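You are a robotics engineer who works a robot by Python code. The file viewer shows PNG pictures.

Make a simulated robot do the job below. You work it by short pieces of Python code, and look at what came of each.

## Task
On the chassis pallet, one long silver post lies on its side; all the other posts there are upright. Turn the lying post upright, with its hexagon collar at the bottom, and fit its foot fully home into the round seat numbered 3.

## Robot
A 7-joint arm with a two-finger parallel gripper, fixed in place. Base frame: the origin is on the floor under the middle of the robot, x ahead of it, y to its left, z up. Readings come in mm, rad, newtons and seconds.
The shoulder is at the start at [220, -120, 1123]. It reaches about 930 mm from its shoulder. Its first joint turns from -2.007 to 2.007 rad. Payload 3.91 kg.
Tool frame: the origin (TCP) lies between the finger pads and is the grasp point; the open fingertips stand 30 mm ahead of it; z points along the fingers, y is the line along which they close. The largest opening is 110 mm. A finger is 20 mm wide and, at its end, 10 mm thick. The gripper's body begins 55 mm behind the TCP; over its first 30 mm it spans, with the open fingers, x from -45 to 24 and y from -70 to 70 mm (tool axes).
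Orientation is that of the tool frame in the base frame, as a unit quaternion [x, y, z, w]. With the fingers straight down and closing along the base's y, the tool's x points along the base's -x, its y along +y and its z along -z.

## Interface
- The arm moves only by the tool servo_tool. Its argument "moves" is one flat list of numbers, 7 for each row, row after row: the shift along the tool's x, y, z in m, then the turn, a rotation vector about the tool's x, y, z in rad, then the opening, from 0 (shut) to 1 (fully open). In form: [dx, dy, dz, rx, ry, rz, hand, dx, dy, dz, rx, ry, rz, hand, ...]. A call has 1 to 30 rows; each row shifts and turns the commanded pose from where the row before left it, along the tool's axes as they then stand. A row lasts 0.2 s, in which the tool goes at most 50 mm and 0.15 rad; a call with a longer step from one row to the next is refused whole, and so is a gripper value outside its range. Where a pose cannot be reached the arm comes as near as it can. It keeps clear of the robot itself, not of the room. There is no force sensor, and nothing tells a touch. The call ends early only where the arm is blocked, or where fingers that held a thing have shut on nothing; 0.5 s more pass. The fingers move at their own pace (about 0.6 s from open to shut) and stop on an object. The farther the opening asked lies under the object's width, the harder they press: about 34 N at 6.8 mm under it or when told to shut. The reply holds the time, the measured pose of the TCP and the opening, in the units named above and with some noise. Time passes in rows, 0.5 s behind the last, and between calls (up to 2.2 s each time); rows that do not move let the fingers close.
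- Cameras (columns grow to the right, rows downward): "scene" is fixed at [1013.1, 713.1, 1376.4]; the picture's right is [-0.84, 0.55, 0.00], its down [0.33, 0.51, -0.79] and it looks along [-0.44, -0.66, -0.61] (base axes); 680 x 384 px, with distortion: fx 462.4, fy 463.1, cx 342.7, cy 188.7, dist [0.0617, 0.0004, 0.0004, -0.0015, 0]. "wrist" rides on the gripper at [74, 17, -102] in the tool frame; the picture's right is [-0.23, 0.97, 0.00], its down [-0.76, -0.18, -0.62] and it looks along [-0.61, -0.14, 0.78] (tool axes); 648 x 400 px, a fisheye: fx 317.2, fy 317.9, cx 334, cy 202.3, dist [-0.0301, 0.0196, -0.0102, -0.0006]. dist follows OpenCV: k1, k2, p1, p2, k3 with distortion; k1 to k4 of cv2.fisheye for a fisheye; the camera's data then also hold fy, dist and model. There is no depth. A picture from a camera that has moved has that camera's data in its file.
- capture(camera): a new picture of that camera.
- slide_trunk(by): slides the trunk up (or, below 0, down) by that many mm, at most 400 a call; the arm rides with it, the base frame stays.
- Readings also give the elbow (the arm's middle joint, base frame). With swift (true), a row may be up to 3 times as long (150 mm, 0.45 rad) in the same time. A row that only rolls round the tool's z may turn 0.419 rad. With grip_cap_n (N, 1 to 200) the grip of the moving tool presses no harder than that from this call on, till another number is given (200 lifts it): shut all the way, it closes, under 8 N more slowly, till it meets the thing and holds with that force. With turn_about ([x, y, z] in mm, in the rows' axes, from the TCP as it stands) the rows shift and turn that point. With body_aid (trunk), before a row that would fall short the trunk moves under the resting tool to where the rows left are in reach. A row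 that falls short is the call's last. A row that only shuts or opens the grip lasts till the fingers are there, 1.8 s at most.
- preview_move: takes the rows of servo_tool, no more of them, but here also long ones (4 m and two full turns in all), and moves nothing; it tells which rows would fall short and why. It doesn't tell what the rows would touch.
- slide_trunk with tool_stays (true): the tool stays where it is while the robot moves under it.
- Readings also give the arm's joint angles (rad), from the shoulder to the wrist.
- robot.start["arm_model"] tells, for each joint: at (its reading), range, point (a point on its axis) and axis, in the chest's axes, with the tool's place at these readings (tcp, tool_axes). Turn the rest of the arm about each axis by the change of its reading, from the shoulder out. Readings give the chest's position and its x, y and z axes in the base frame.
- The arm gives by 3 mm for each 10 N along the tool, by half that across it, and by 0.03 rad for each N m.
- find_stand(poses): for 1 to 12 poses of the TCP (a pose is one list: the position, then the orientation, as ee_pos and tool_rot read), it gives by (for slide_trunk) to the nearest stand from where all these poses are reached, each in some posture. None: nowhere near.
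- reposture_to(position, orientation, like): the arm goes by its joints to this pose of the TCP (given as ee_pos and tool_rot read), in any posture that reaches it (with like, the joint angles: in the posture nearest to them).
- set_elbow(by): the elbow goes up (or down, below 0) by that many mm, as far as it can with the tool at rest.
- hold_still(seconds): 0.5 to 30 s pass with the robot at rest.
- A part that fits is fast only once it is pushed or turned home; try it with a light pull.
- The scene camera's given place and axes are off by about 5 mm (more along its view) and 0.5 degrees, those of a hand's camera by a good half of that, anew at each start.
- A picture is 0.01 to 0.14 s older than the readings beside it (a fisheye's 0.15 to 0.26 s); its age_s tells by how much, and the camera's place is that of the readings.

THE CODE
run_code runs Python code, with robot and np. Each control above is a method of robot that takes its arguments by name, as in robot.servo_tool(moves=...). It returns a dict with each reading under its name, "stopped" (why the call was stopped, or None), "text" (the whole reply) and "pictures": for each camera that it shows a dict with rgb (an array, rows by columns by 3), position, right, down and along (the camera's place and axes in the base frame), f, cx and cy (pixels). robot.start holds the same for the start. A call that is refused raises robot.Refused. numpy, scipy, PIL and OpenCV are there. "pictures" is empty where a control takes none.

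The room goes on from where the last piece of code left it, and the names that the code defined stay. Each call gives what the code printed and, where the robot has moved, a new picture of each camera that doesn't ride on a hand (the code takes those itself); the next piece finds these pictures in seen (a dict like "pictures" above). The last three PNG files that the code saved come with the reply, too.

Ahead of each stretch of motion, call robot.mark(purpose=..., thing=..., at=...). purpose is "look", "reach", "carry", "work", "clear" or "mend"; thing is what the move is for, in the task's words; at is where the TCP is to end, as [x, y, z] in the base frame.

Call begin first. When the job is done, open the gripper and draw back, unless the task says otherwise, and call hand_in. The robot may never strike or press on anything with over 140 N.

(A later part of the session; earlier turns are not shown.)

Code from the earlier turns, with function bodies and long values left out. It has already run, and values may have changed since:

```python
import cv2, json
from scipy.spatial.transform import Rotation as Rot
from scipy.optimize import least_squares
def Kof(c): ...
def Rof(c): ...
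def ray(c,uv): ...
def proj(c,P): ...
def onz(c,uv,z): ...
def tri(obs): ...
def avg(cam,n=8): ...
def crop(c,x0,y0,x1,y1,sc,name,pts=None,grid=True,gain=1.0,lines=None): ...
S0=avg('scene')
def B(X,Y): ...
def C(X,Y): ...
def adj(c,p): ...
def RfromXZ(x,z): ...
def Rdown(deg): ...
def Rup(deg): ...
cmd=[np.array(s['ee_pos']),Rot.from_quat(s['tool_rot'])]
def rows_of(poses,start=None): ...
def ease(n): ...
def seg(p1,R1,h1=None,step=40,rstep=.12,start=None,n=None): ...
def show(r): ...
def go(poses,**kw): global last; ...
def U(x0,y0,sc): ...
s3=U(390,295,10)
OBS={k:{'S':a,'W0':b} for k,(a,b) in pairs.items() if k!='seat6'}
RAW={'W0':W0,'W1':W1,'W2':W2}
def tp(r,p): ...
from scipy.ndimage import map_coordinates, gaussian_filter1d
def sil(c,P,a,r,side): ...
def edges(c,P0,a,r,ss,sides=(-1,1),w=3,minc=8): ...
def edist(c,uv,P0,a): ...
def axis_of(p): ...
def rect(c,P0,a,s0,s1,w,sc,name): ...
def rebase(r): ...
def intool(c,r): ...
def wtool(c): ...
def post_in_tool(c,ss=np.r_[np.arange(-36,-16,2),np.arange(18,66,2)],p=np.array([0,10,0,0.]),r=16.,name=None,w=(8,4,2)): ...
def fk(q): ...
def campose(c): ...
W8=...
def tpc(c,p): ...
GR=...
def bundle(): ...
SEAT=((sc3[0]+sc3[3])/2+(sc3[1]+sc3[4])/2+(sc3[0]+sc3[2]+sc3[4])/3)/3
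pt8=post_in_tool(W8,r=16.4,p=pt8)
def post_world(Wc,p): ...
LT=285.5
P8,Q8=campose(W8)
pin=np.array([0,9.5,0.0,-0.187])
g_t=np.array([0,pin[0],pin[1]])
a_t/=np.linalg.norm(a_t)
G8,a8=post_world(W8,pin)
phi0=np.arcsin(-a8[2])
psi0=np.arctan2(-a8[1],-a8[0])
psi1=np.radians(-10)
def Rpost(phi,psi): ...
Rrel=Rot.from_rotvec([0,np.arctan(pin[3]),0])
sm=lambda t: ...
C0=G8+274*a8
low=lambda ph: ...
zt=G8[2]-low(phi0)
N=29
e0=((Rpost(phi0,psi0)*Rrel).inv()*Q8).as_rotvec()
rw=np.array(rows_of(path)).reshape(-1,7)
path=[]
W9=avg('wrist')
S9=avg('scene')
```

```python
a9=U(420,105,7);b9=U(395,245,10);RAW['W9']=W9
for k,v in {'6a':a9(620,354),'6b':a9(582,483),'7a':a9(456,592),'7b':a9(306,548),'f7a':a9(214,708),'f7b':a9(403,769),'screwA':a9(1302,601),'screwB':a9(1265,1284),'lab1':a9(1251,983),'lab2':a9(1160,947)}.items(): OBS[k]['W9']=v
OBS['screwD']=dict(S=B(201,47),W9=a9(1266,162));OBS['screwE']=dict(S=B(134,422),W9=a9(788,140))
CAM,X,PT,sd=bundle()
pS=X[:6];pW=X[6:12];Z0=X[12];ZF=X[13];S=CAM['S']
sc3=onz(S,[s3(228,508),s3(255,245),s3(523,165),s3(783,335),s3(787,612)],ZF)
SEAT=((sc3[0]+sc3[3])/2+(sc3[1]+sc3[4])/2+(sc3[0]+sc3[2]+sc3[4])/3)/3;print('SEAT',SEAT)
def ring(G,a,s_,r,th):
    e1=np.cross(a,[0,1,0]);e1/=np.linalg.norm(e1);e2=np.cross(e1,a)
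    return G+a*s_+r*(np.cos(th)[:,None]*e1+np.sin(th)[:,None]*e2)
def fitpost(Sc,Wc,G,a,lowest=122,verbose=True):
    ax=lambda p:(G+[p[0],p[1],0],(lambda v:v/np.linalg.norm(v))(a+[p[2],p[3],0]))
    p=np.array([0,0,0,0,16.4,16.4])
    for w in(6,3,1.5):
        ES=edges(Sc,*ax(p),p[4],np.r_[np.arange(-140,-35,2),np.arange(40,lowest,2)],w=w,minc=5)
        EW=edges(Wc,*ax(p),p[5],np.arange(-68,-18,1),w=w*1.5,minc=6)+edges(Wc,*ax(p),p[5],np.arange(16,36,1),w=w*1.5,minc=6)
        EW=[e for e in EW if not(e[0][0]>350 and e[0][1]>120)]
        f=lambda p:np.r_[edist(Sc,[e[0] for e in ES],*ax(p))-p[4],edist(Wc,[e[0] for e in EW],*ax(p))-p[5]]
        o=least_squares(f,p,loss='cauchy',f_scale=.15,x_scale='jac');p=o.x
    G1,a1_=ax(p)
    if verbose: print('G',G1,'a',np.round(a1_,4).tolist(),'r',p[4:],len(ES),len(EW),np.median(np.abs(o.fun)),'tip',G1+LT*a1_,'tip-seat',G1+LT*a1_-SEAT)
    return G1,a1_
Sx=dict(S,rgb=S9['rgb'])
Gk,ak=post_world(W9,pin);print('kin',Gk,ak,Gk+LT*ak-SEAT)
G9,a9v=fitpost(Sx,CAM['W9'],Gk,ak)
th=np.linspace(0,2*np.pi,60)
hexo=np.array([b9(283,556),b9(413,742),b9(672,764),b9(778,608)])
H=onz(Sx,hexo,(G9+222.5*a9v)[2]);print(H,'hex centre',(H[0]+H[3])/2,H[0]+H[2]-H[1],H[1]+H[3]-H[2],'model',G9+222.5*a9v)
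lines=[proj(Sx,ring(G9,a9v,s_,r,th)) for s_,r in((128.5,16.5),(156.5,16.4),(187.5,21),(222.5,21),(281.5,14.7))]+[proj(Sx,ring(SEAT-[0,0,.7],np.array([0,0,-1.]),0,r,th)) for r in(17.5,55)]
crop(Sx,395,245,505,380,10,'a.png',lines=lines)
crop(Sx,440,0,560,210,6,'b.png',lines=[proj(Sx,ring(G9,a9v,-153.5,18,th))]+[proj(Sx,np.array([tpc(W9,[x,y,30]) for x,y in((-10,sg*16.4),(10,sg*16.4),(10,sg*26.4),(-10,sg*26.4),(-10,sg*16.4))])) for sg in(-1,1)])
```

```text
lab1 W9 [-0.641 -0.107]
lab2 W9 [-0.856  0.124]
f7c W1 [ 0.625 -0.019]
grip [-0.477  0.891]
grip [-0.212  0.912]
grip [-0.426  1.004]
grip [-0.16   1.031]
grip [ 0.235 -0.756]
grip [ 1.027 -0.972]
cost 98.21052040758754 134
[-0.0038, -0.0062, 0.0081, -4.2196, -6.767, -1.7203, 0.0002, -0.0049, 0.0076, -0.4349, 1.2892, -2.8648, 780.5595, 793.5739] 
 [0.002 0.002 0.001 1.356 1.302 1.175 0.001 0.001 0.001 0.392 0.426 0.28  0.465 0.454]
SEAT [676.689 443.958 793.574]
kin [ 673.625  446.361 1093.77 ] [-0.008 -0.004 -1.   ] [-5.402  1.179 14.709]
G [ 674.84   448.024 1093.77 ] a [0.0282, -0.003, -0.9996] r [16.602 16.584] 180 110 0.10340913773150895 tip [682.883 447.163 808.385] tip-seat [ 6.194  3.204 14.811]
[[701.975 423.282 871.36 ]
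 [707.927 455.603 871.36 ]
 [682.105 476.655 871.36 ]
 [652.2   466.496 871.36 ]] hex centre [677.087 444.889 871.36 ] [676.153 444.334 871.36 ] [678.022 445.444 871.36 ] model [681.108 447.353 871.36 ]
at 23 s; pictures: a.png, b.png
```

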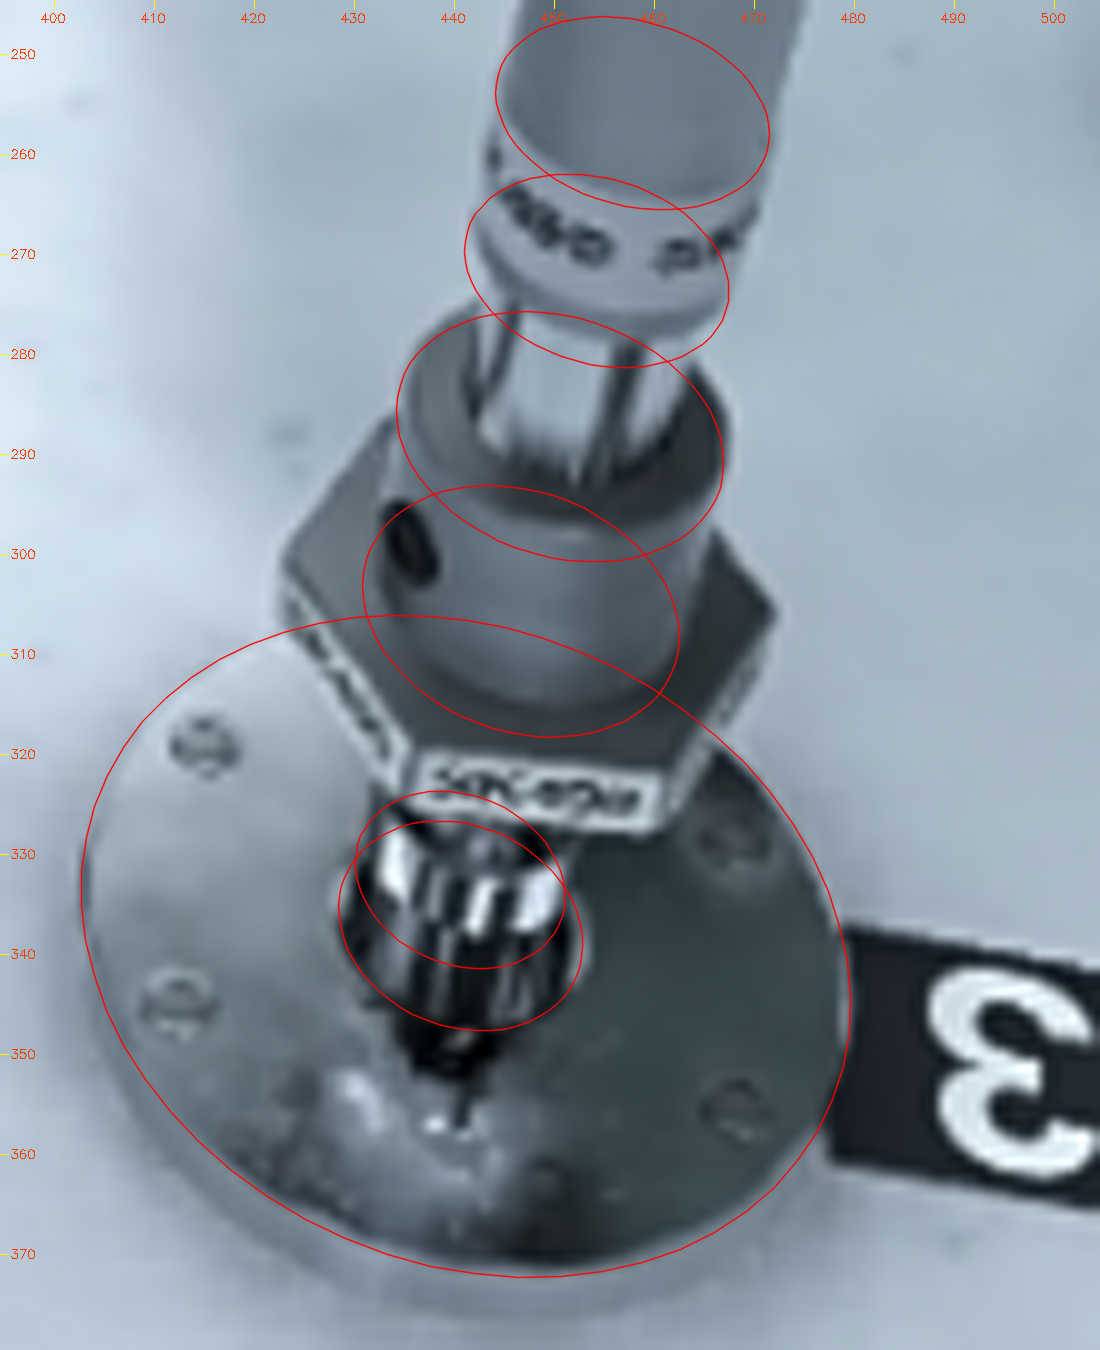

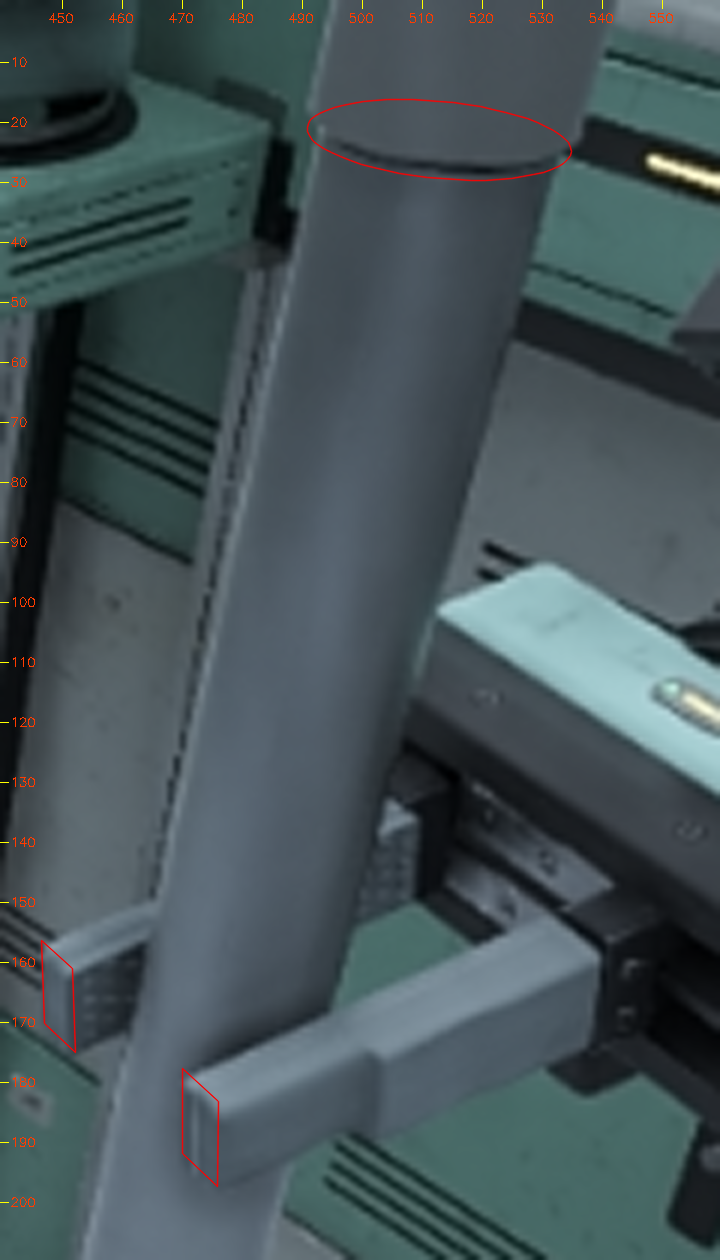

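```python
import inspect
def bundle(sr=.002,st=.6):
    names=list(OBS); ws=list(RAW)
    def cams(p):
        c={'S':adj(S0,p[:6])}
        for i,k in enumerate(ws): c[k]=adj(adj(RAW[k],p[6:12]),p[14+6*i:20+6*i])
        return c
    n0=14+6*len(ws)
    def res(p,verbose=False):
        c=cams(p);r=[]
        for i,k in enumerate(names):
            P=np.r_[p[n0+2*i:n0+2*i+2],p[13] if k[0]=='f' else p[12]]
            for cn,uv in OBS[k].items():
                if (k,cn)==('7c','S'): continue
                e=proj(c[cn],P)-uv;r+=list(e/.25)
                if verbose and np.abs(e).max()>.6: print(k,cn,e)
        for P,uv,sg in GR:
            e=proj(c['S'],P)-uv;r+=list(e/sg)
            if verbose: print('grip',e)
        r+=list(p[:3]/.006)+list(p[3:6]/[3,3,6])+list(p[6:9]/.0035)+list(p[9:12]/[1.7,1.7,3])
        for i in range(len(ws)): r+=list(p[14+6*i:17+6*i]/sr)+list(p[17+6*i:20+6*i]/st)
        return r
    x0=np.r_[pS,np.zeros(6),778,790,np.zeros(6*len(ws)),np.concatenate([onz(S,OBS[k]['S'],780)[:2] for k in names])]
    o=least_squares(res,x0,x_scale='jac');res(o.x,True)
    sd=np.sqrt(np.diag(np.linalg.inv(o.jac.T@o.jac)))
    print('cost',o.cost,len(o.fun)-len(x0));print(np.round(o.x[:14],4).tolist(),'\n',sd[:14],'\n',o.x[14:n0].reshape(-1,6))
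    return cams(o.x),o.x,{k:o.x[n0+2*i:n0+2*i+2] for i,k in enumerate(names)},sd
CAM,X,PT,sd=bundle()
pS=X[:6];pW=X[6:12];Z0=X[12];ZF=X[13];S=CAM['S']
sc3=onz(S,[s3(228,508),s3(255,245),s3(523,165),s3(783,335),s3(787,612)],ZF)
SEAT=((sc3[0]+sc3[3])/2+(sc3[1]+sc3[4])/2+(sc3[0]+sc3[2]+sc3[4])/3)/3;print('SEAT',SEAT)
def ringedges(c,G,a,s_,r,span=1.2,w=2,n=15,sign=0):
    g=c['rgb'].mean(2);C=G+a*s_;v=c['position']-C;v-=a*(v@a);v/=np.linalg.norm(v);m=np.cross(a,v);out=[];uc=proj(c,C)
    for t in np.linspace(-span,span,n):
        u=proj(c,C+r*(np.cos(t)*v+np.sin(t)*m));u2=proj(c,C+r*(np.cos(t+.01)*v+np.sin(t+.01)*m));d=(u2-u)/np.linalg.norm(u2-u);nn=np.array([-d[1],d[0]]);nn*=np.sign(nn@(u-uc))
        k=np.arange(-w-1,w+1.01,.1)
        pr=np.mean([map_coordinates(g,[u[1]+k*nn[1]+j*d[1],u[0]+k*nn[0]+j*d[0]],order=1) for j in(-.7,0,.7)],0)
        gr=gaussian_filter1d(pr,5,order=1,mode='nearest')*10;gr=np.abs(gr) if sign==0 else sign*gr;i=10+np.argmax(gr[10:-10])
        if gr[i]>4 and 10<i<len(k)-11: out.append(u+k[i]*nn)
    return np.array(out).reshape(-1,2)
def rdist(c,uv,G,a,s_):
    if len(uv)==0: return np.zeros(0)
    d=ray(c,uv);C=G+a*s_;P=c['position']+d*(((C-c['position'])@a)/(d@a))[:,None];return np.linalg.norm(P-C,axis=1)
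def fitpost(Sc,Wc,G,a,hexo=None,name=None,ws=(3,2,1.3),ww=.5):
    ax=lambda p:(G+[p[0],p[1],p[6]],(lambda v:v/np.linalg.norm(v))(a+[p[2],p[3],0]))
    p=np.array([0,0,0,0,16.4,16.5,0,-.7,33.])
    RG=[(-154,17.9,1.0,1),(129,16.6,1.1,1),(187.5,20.6,1.0,1)]
    for w in ws:
        ES=edges(Sc,*ax(p),p[4],np.arange(20,124,2),w=w,minc=8)+edges(Sc,*ax(p),p[4],np.arange(-145,-35,3),w=w,minc=8)
        EB=edges(Sc,*ax(p),21,np.arange(188,196,1),w=w,minc=8)
        ER=[ringedges(Sc,*ax(p),s_,r,sp,w=w,sign=sg) for s_,r,sp,sg in RG]
        EW=[]
        if Wc is not None:
            EW=edges(Wc,*ax(p),p[5],np.arange(-68,-18,1),w=w*2.5,minc=6)+edges(Wc,*ax(p),p[5],np.arange(16,36,1),w=w*2.5,minc=6)
            EW=[e for e in EW if not(e[0][0]>350 and e[0][1]>120)]
        def f(p):
            G1,a1=ax(p);r=[edist(Sc,[e[0] for e in ES],G1,a1)-p[4],[(p[4]-16.4)*2,(p[5]-16.5)*1,(p[8]-33)*.2,(p[7]+.7)*.01]]
            if len(EB)>1: r.append(edist(Sc,[e[0] for e in EB],G1,a1)-21)
            if EW: r.append(ww*(edist(Wc,[e[0] for e in EW],G1,a1)-p[5]))
            for (s_,rr,_,_),uv in zip(RG,ER): r.append(.4*(rdist(Sc,uv,G1,a1,s_)-rr))
            if hexo is not None: r.append((proj(Sc,ring(G1,a1,222.5,p[8],p[7]+np.arange(4)*np.pi/3))-hexo).ravel())
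            return np.concatenate(r)
        o=least_squares(f,p,loss='soft_l1',f_scale=.2,x_scale='jac');p=o.x
    G1,a1_=ax(p)
    print('G',G1,'a',np.round(a1_,4).tolist(),'r',p[4:],len(ES),len(EW),np.median(np.abs(o.fun)),'\n  G-seat',G1-SEAT,'tip-seat',G1+LT*a1_-SEAT)
    if name:
        pts=[e[0] for e in ES+EB]+list(np.concatenate(ER))
        lines=[proj(Sc,ring(G1,a1_,s_,r,th)) for s_,r in((-154,18),(129,16.5),(157,16.4),(187.5,21),(222.5,21),(281.5,14.7))]+[proj(Sc,ring(G1,a1_,222.5,p[8],p[7]+np.arange(7)*np.pi/3))]
        crop(Sc,395,245,505,380,10,name,lines=lines)
        crop(Sc,420,0,560,270,5,'z'+name,pts=pts,lines=[proj(Sc,np.array([sil(Sc,G1+a1_*t,a1_,p[4]+3,sg) for t in np.linspace(-150,120,20)])) for sg in(-1,1)])
    return G1,a1_
Sx=dict(S,rgb=S9['rgb'])
Gi=np.r_[SEAT[:2]+[-1.8,4],1094.];ai=np.array([.01,-.012,-1])
G9,a9v=fitpost(Sx,CAM['W9'],Gi,ai,hexo,'a.png')
fitpost(Sx,None,Gi,ai,hexo)
print('kin',Gk-SEAT,ak,Gk+LT*ak-SEAT)
```

```text
lab2 W9 [-0.628  0.181]
grip [-0.005  0.796]
grip [0.108 0.867]
grip [0.029 0.875]
grip [0.137 0.95 ]
grip [-0.435 -0.587]
grip [ 0.259 -0.579]
cost 55.89680792014918 134
[-0.0023, -0.008, 0.0038, -2.17, -5.9921, -0.3118, 0.0004, -0.0019, 0.0039, -0.1268, 2.2358, -2.4869, 781.1029, 794.0809] 
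 [0.001 0.002 0.001 1.46  1.306 1.79  0.001 0.001 0.001 0.58  0.635 0.598 0.669 0.658] 
 [[ 0.001 -0.001  0.001  0.038 -0.282 -0.232]
 [ 0.001  0.001 -0.003  0.008 -0.416  0.39 ]
 [ 0.     0.001  0.001  0.669  0.151 -0.017]
 [ 0.001  0.001  0.001 -0.86  -0.295 -0.383]
 [-0.002  0.     0.001  0.315  0.571 -0.73 ]
 [-0.001 -0.004  0.    -0.185  0.549  0.871]]
SEAT [674.635 443.672 794.081]
G [ 673.841  448.033 1095.025] a [0.0083, -0.014, -0.9999] r [16.486 16.729  1.025 -0.698 32.877] 152 113 0.1388384599819652 
  G-seat [ -0.794   4.361 300.944] tip-seat [ 1.588  0.353 15.482]
G [ 678.925  451.937 1098.524] a [-0.0081, -0.0263, -0.9996] r [16.249 16.5    4.524 -0.699 32.774] 156 0 0.15587879475011235 
  G-seat [  4.289   8.265 304.443] tip-seat [ 1.975  0.763 19.051]
kin [ -1.011   2.689 299.69 ] [-0.008 -0.004 -1.   ] [-3.348  1.465 14.202]
at 23 s; pictures: a.png, za.png
```

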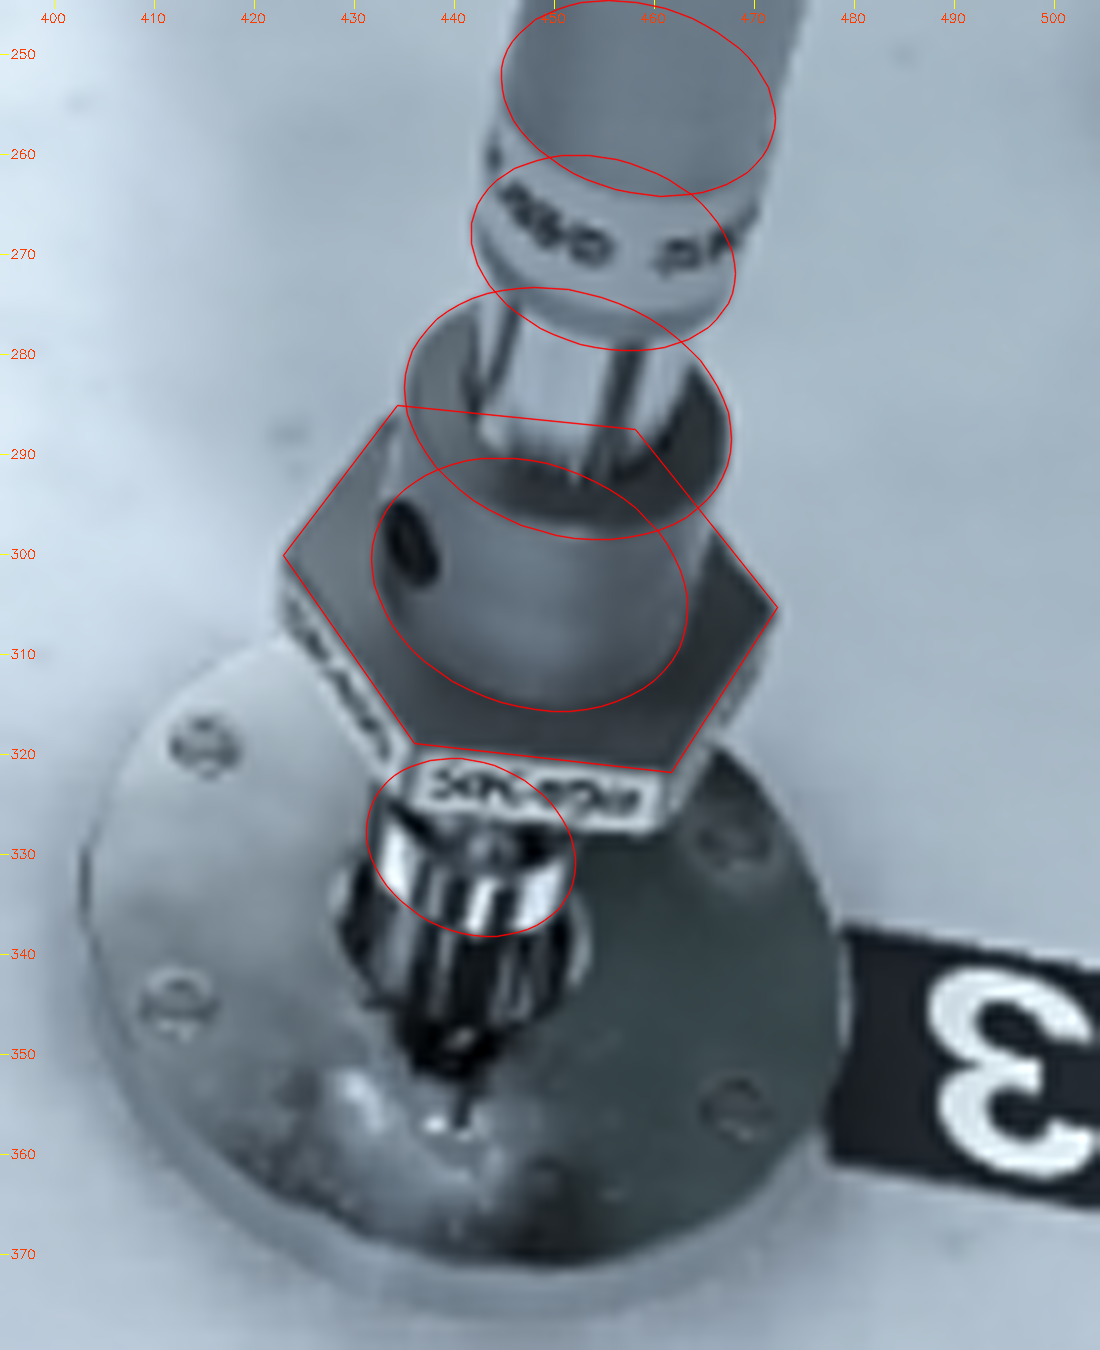

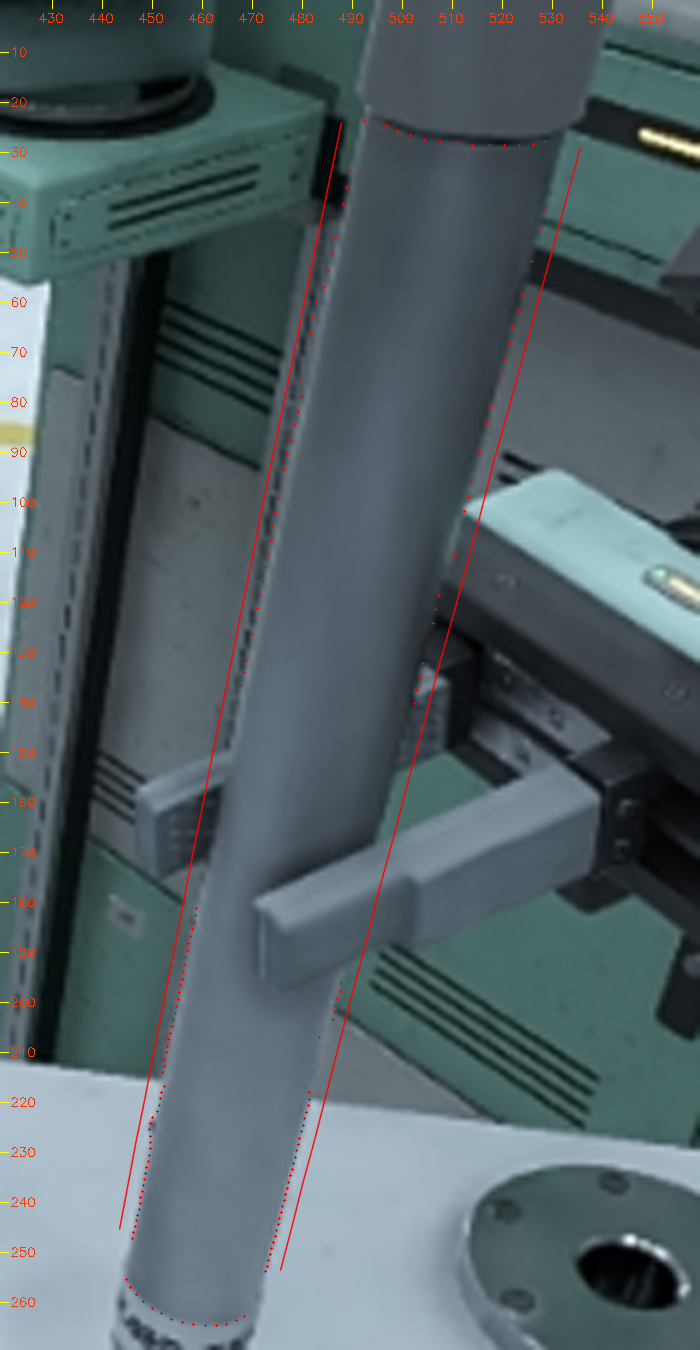

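```python
def correct(G,a,Gt,Wc):
    dR=Rot.align_vectors([[0,0,-1.]],[a])[0];P,Q=campose(Wc)
    Pn=Gt+dR.apply(P-G)
    return cmd[0]+(Pn-P),dR*cmd[1]
def trackhex(Sn,guess):
    T=S9['rgb'].mean(2).astype(np.float32);I=Sn['rgb'].mean(2).astype(np.float32)
    m=np.zeros(T.shape,np.uint8);cv2.fillPoly(m,[np.round(np.array([(425,300),(436,285),(440,276),(463,281),(470,305),(461,326),(435,323)])).astype(np.int32)],1)
    yy,xx=np.nonzero(m);c0=hexo.mean(0);v=T[yy,xx]
    def wp(p,x,y): return c0[0]+p[0]+(x-c0[0])*(1+p[2])+p[4]*(y-c0[1]),c0[1]+p[1]+(y-c0[1])*(1+p[3])+p[5]*(x-c0[0])
    def f(p):
        x,y=wp(p,xx,yy);return map_coordinates(I,[y,x],order=1)*p[6]+p[7]-v
    g=guess-c0
    o=least_squares(f,[g[0],g[1],0,0,0,0,1,0],loss='soft_l1',f_scale=8,x_scale='jac',diff_step=None)
    return np.array(wp(o.x,hexo[:,0],hexo[:,1])).T
def measure(Gt,name='a.png'):
    Wn=avg('wrist');Sn=avg('scene');Sc=dict(S,rgb=Sn['rgb'])
    Wc=adj(adj(Wn,pW),X[14+30:20+30])
    a_=np.array([0,0,-1.])
    hx=trackhex(Sn,proj(Sc,ring(Gt,a_,222.5,32.9,-.698+np.arange(4)*np.pi/3)).mean(0))
    G,a=fitpost(Sc,Wc,Gt,a_,hx,name)
    P,Q=campose(Wn);print('  tcp',P,'tcp-cmd',P-cmd[0],np.round((cmd[1].inv()*Q).as_rotvec(),4).tolist(),'G in tool',Q.inv().apply(G-P),'a in tool',np.round(Q.inv().apply(a),4).tolist())
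    return G,a,Wn,Sn
Gt=np.r_[SEAT[:2],G9[2]-12]
pc,Rc=correct(G9,a9v,Gt,W9)
robot.mark(purpose='carry',thing='silver post into seat 3',at=(pc-[0,0,52]).round(1).tolist())
r10=go(seg(pc,Rc,0.0,n=4))
G10,a10,W10,S10=measure(Gt)
```

```text
t 24.0 stopped None pos [665.5, 443.8, 1082.9] q [0.77, -0.067, 0.633, 0.053] w 32.7 
  j [-1.215, 1.033, -0.068, 1.148, -1.485, 1.246, -0.984] chest [221.2, 1.1, 1120.9] elbow [341.9, 202.2, 1287.4]
  meas-cmd [-0.66   1.79  -1.424] rot(tool) [0.0018, 0.0005, -0.0097]
G [ 676.041  444.38  1083.006] a [0.0013, -0.0057, -1.0] r [16.292 17.108 -0.018 -0.689 32.866] 156 113 0.15281733042302914 
  G-seat [  1.406   0.709 288.925] tip-seat [ 1.777 -0.925  3.43 ]
  tcp [ 664.619  444.358 1082.194] tcp-cmd [-1.541  2.348 -2.13 ] [0.0017, 0.0002, -0.0082] G in tool [ 2.971 -1.973 10.882] a in tool [-0.9805, 0.01, 0.1962]
at 24 s; pictures: scene, a.png, za.png
```

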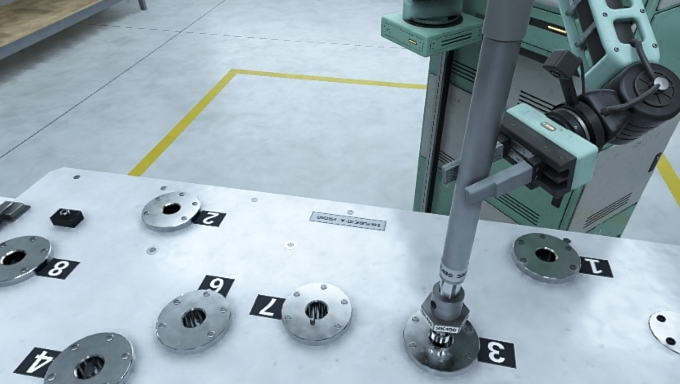

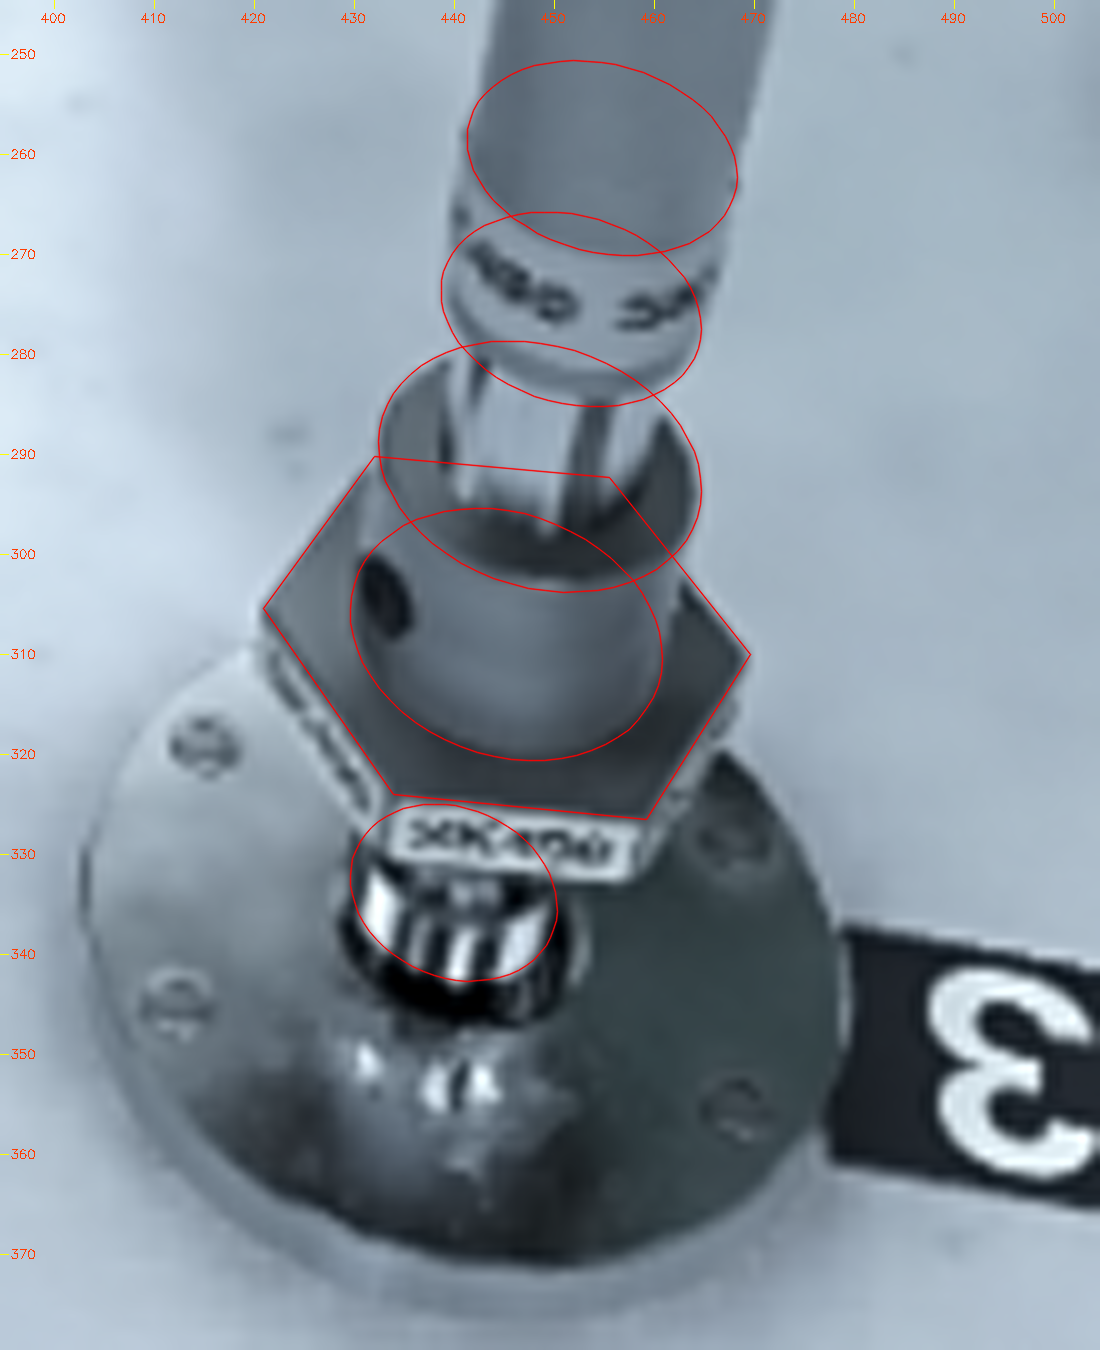

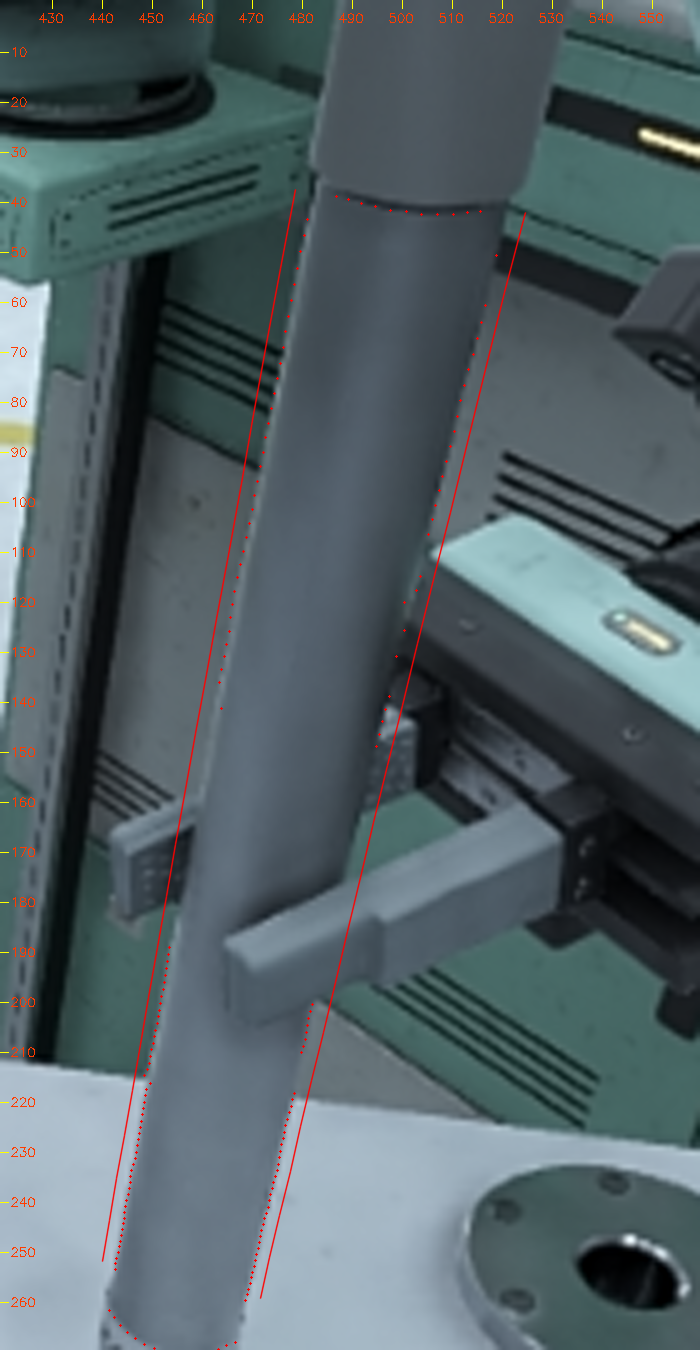

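```python
Gt=np.r_[SEAT[:2],G10[2]-5]
pc,Rc=correct(G10,a10,Gt,W10)
robot.mark(purpose='carry',thing='silver post into seat 3',at=(pc-[0,0,47]).round(1).tolist())
p1=seg(pc,Rc,0.0,n=2);p2=seg(pc-[0,0,21],Rc,0.0,start=p1[-1],n=5)
r11=go(p1+p2)
G11,a11,W11,S11=measure(Gt-[0,0,21])
```

```text
t 25.9 stopped None pos [664.8, 443.2, 1057.2] q [0.771, -0.069, 0.631, 0.05] w 32.7 
  j [-1.22, 1.066, -0.073, 1.155, -1.489, 1.241, -0.937] chest [221.1, 1.0, 1121.0] elbow [343.2, 210.6, 1274.4]
  meas-cmd [ 0.048  1.893 -1.138] rot(tool) [0.0027, -0.0022, -0.0085]
G [ 673.864  443.146 1058.77 ] a [0.0019, 0.0026, -1.0] r [16.272 17.068  1.764 -0.699 32.391] 166 112 0.145420345785908 
  G-seat [ -0.771  -0.526 264.689] tip-seat [ -0.242   0.202 -20.81 ]
  tcp [ 662.751  443.063 1057.273] tcp-cmd [-2.001  1.756 -1.066] [0.0031, -0.0027, -0.0071] G in tool [ 3.623 -1.981 10.426] a in tool [-0.9797, 0.0086, 0.2005]
at 26 s; pictures: scene, a.png, za.png
```

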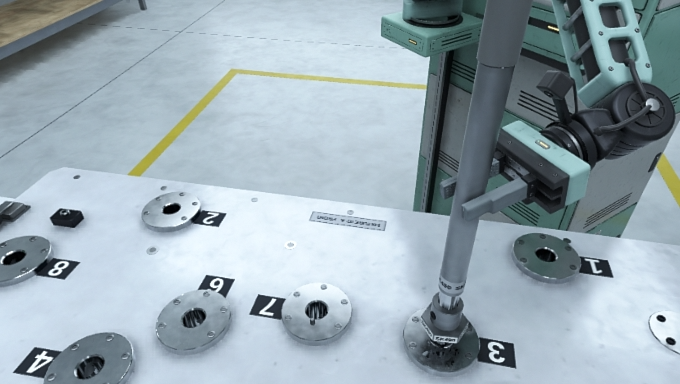

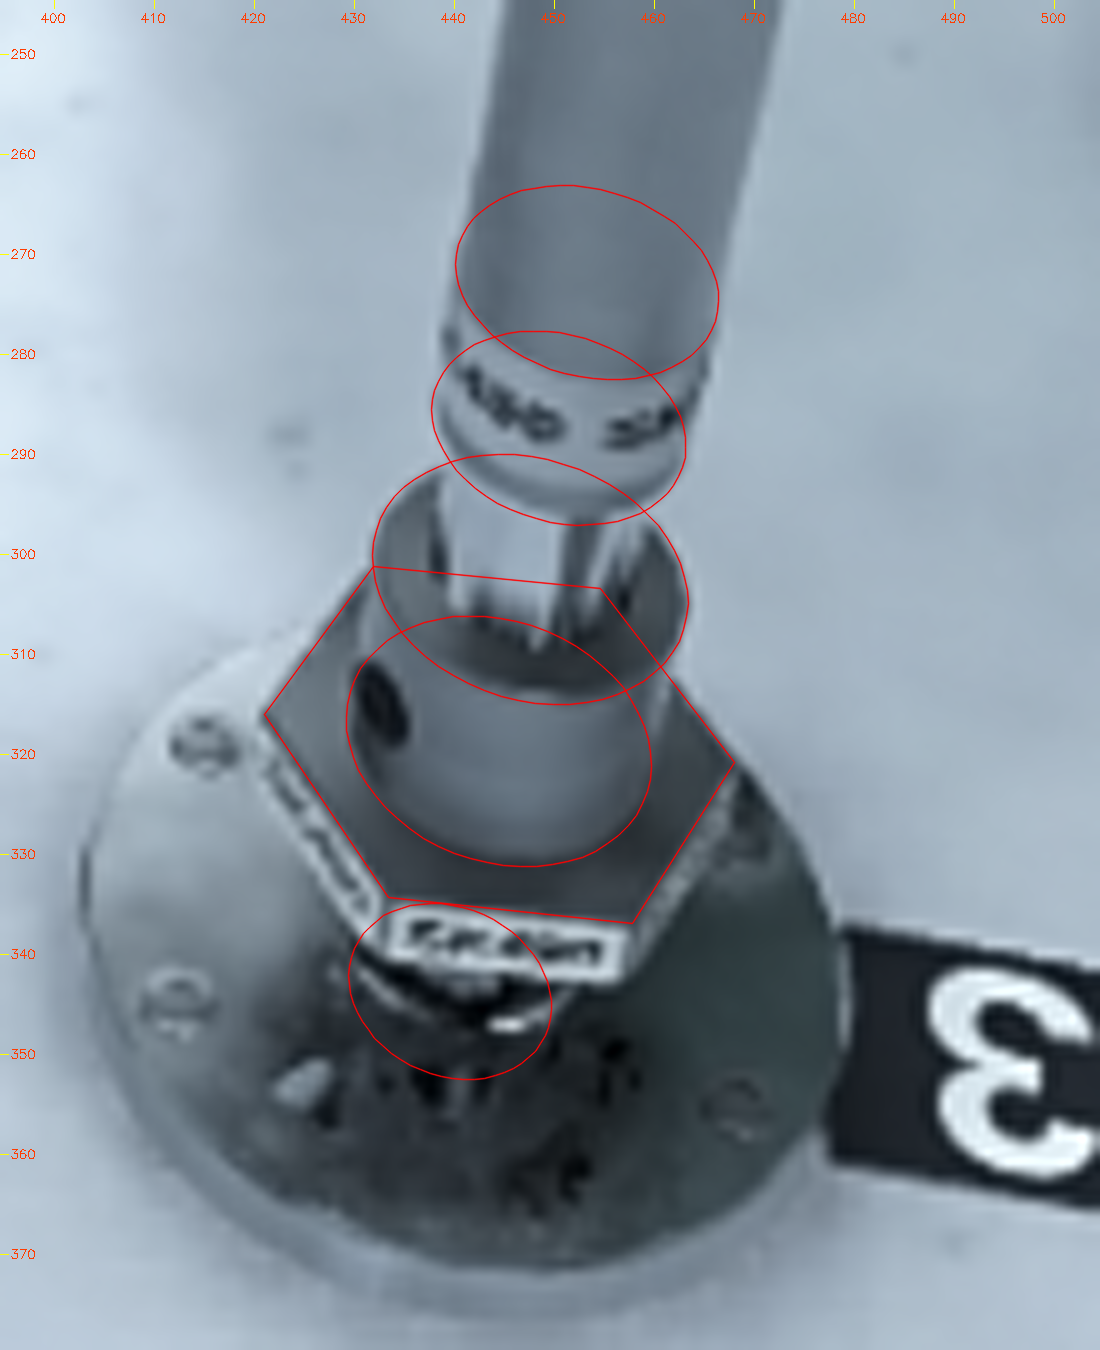

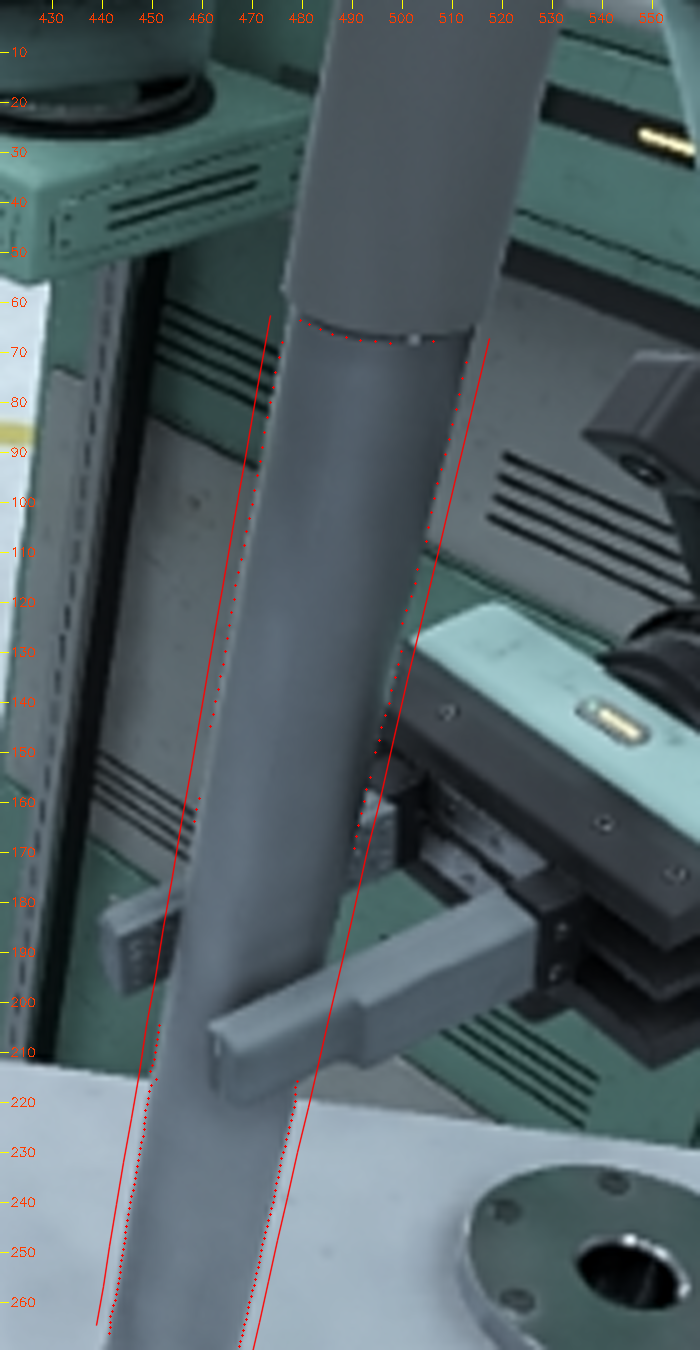

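```python
pc=cmd[0]+[.5,.3,-32.5]
robot.mark(purpose='work',thing='silver post home into seat 3',at=pc.round(1).tolist())
r12=go(seg(pc,cmd[1],0.0,n=8))
G12,a12,W12,S12=measure(np.r_[SEAT[:2],G11[2]-27])
```

```text
t 27.8 stopped None pos [665.4, 443.1, 1029.5] q [0.77, -0.071, 0.631, 0.051] w 32.7 
  j [-1.222, 1.119, -0.08, 1.141, -1.494, 1.234, -0.897] chest [220.9, 0.9, 1121.3] elbow [345.1, 215.4, 1256.4]
  meas-cmd [0.148 1.493 3.662] rot(tool) [-0.0015, -0.001, -0.0065]
G [ 674.042  442.958 1029.391] a [0.0022, 0.0035, -1.0] r [16.193 16.637 -2.379 -0.692 32.187] 168 112 0.12696363586039183 
  G-seat [ -0.594  -0.714 235.31 ] tip-seat [  0.031   0.289 -50.187]
  tcp [ 665.195  442.949 1029.41 ] tcp-cmd [-0.057  1.342  3.572] [0.0013, -0.0024, -0.0061] G in tool [ 1.696 -1.523  8.548] a in tool [-0.9797, 0.0082, 0.2003]
at 28 s; pictures: scene, a.png, za.png
```

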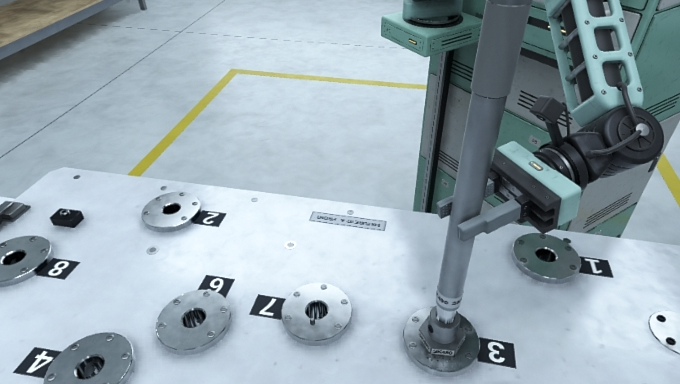

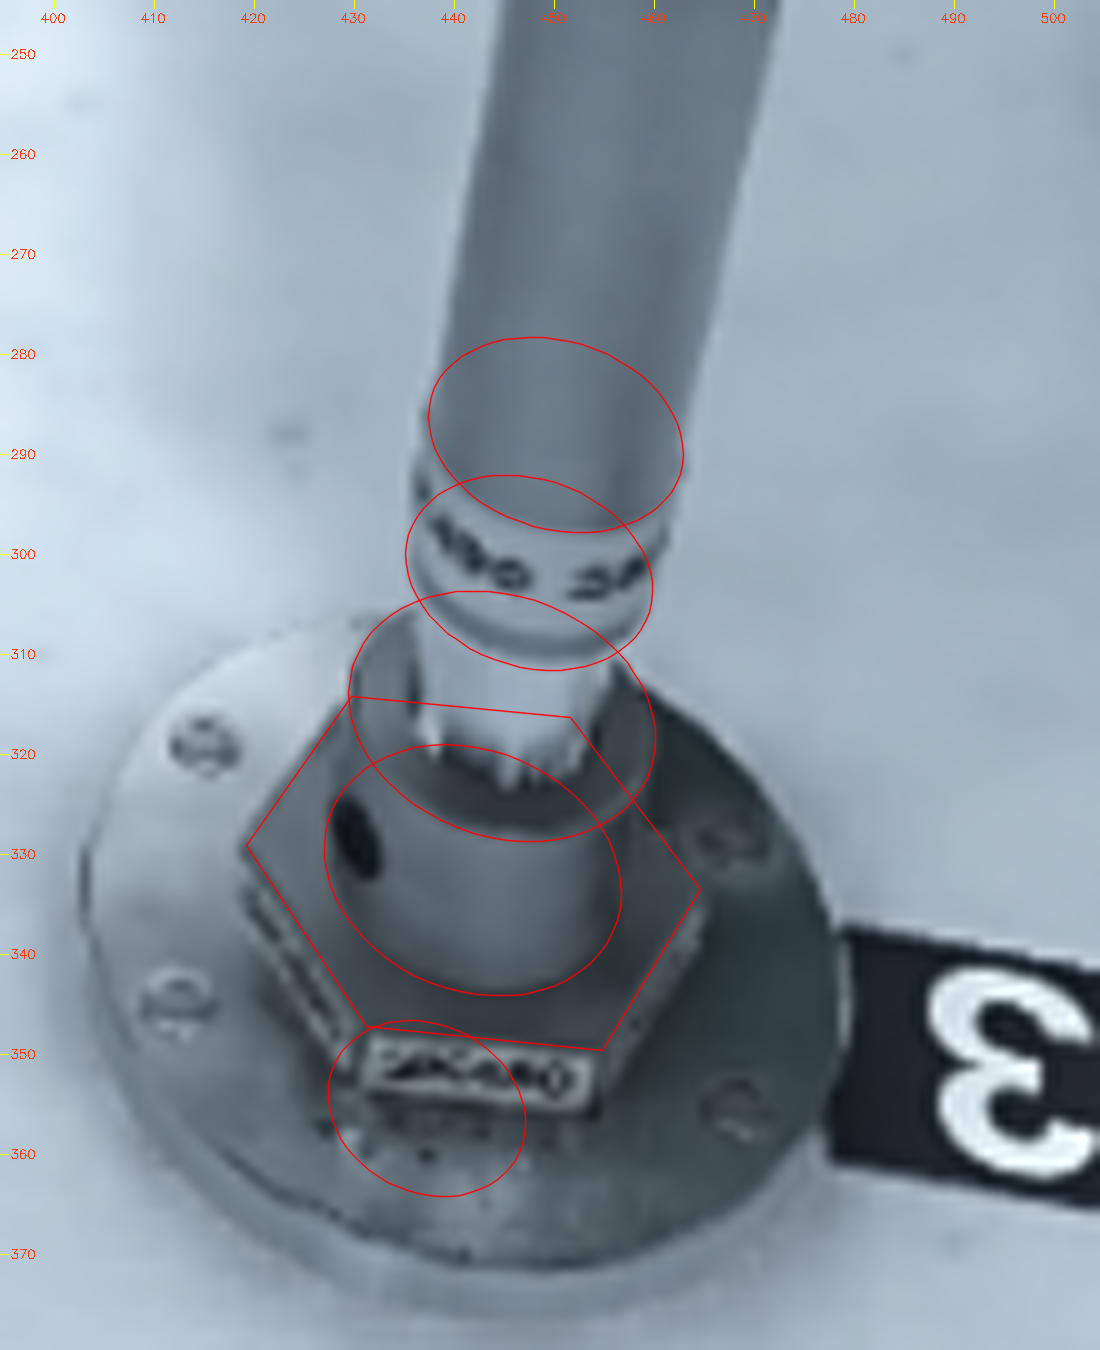

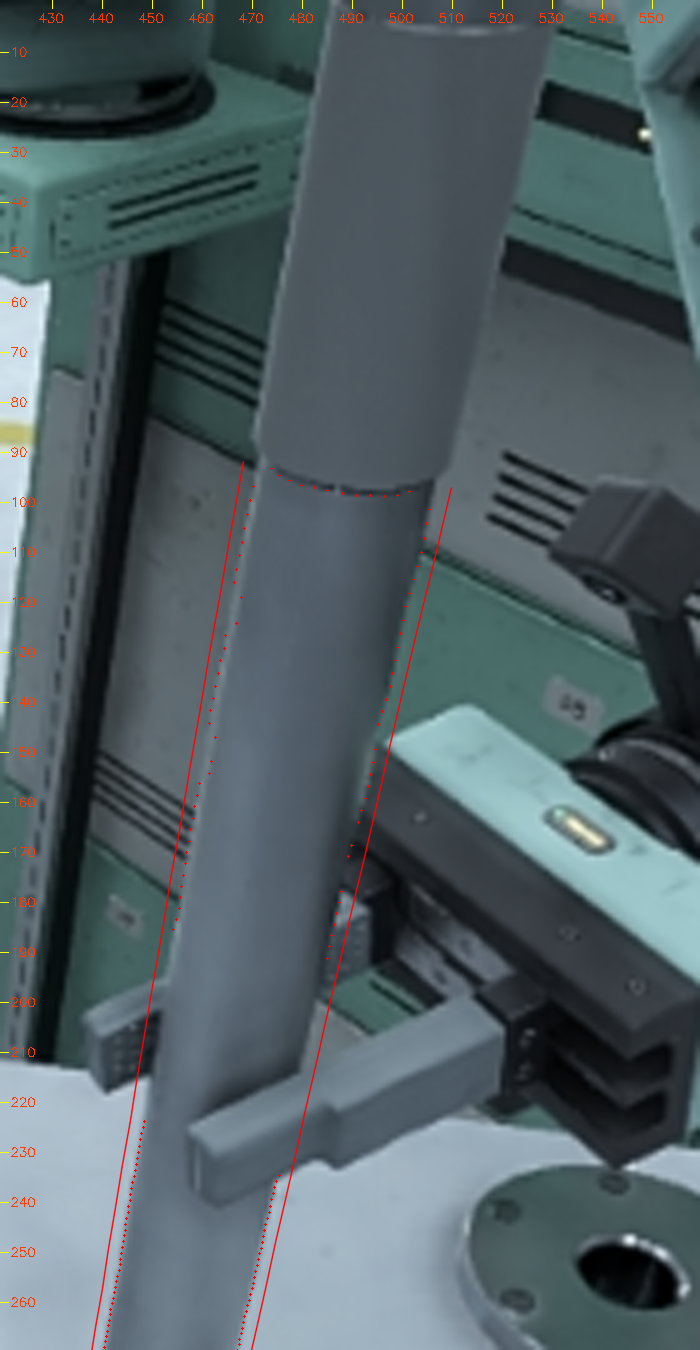

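```python
def shift(A,Bb,box):
    x0,y0,x1,y1=box;T=A['rgb'].mean(2);I=Bb['rgb'].mean(2);yy,xx=np.mgrid[y0:y1,x0:x1];v=T[yy,xx].ravel();best=None
    for dy in np.arange(-8,8.1,1):
        o=least_squares(lambda p:map_coordinates(I,[yy.ravel()+p[1],xx.ravel()+p[0]],order=1)+p[2]-v,[0.01,dy+.01,0])
        if best is None or o.cost<best.cost: best=o
    return best.x[:2]
zpress=cmd[0].copy()
pc=cmd[0]+[0.5,0,7.5]
robot.mark(purpose='work',thing='silver post in seat 3, light pull',at=pc.round(1).tolist())
r13=go(seg(pc,cmd[1],0.0,n=4))
W13=avg('wrist');S13=avg('scene');P,Q=campose(W13);print(P,P-cmd[0],(cmd[1].inv()*Q).as_rotvec())
print('sleeve',shift(S12,S13,(475,90,503,104)),'collar',shift(S12,S13,(424,322,456,355)),'finger',shift(S12,S13,(485,200,530,235)))
crop(S12,405,300,485,380,12,'a.png');crop(S13,405,300,485,380,12,'b.png')
```

```text
t 29.1 stopped None pos [665.8, 442.7, 1031.2] q [0.771, -0.068, 0.631, 0.049] w 32.7 
  j [-1.222, 1.114, -0.082, 1.143, -1.492, 1.232, -0.902] chest [221.2, 1.1, 1120.9] elbow [345.9, 215.6, 1261.7]
  meas-cmd [ 0.048  1.093 -2.138] rot(tool) [0.0055, -0.0022, -0.0088]
[ 664.986  442.152 1031.111] [-0.766  0.546 -2.227] [ 0.003 -0.003 -0.007]
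sleeve [-0.994 -1.804] collar [ 0.034 -0.845] finger [-0.613 -0.696]
at 29 s; pictures: scene, a.png, b.png
```

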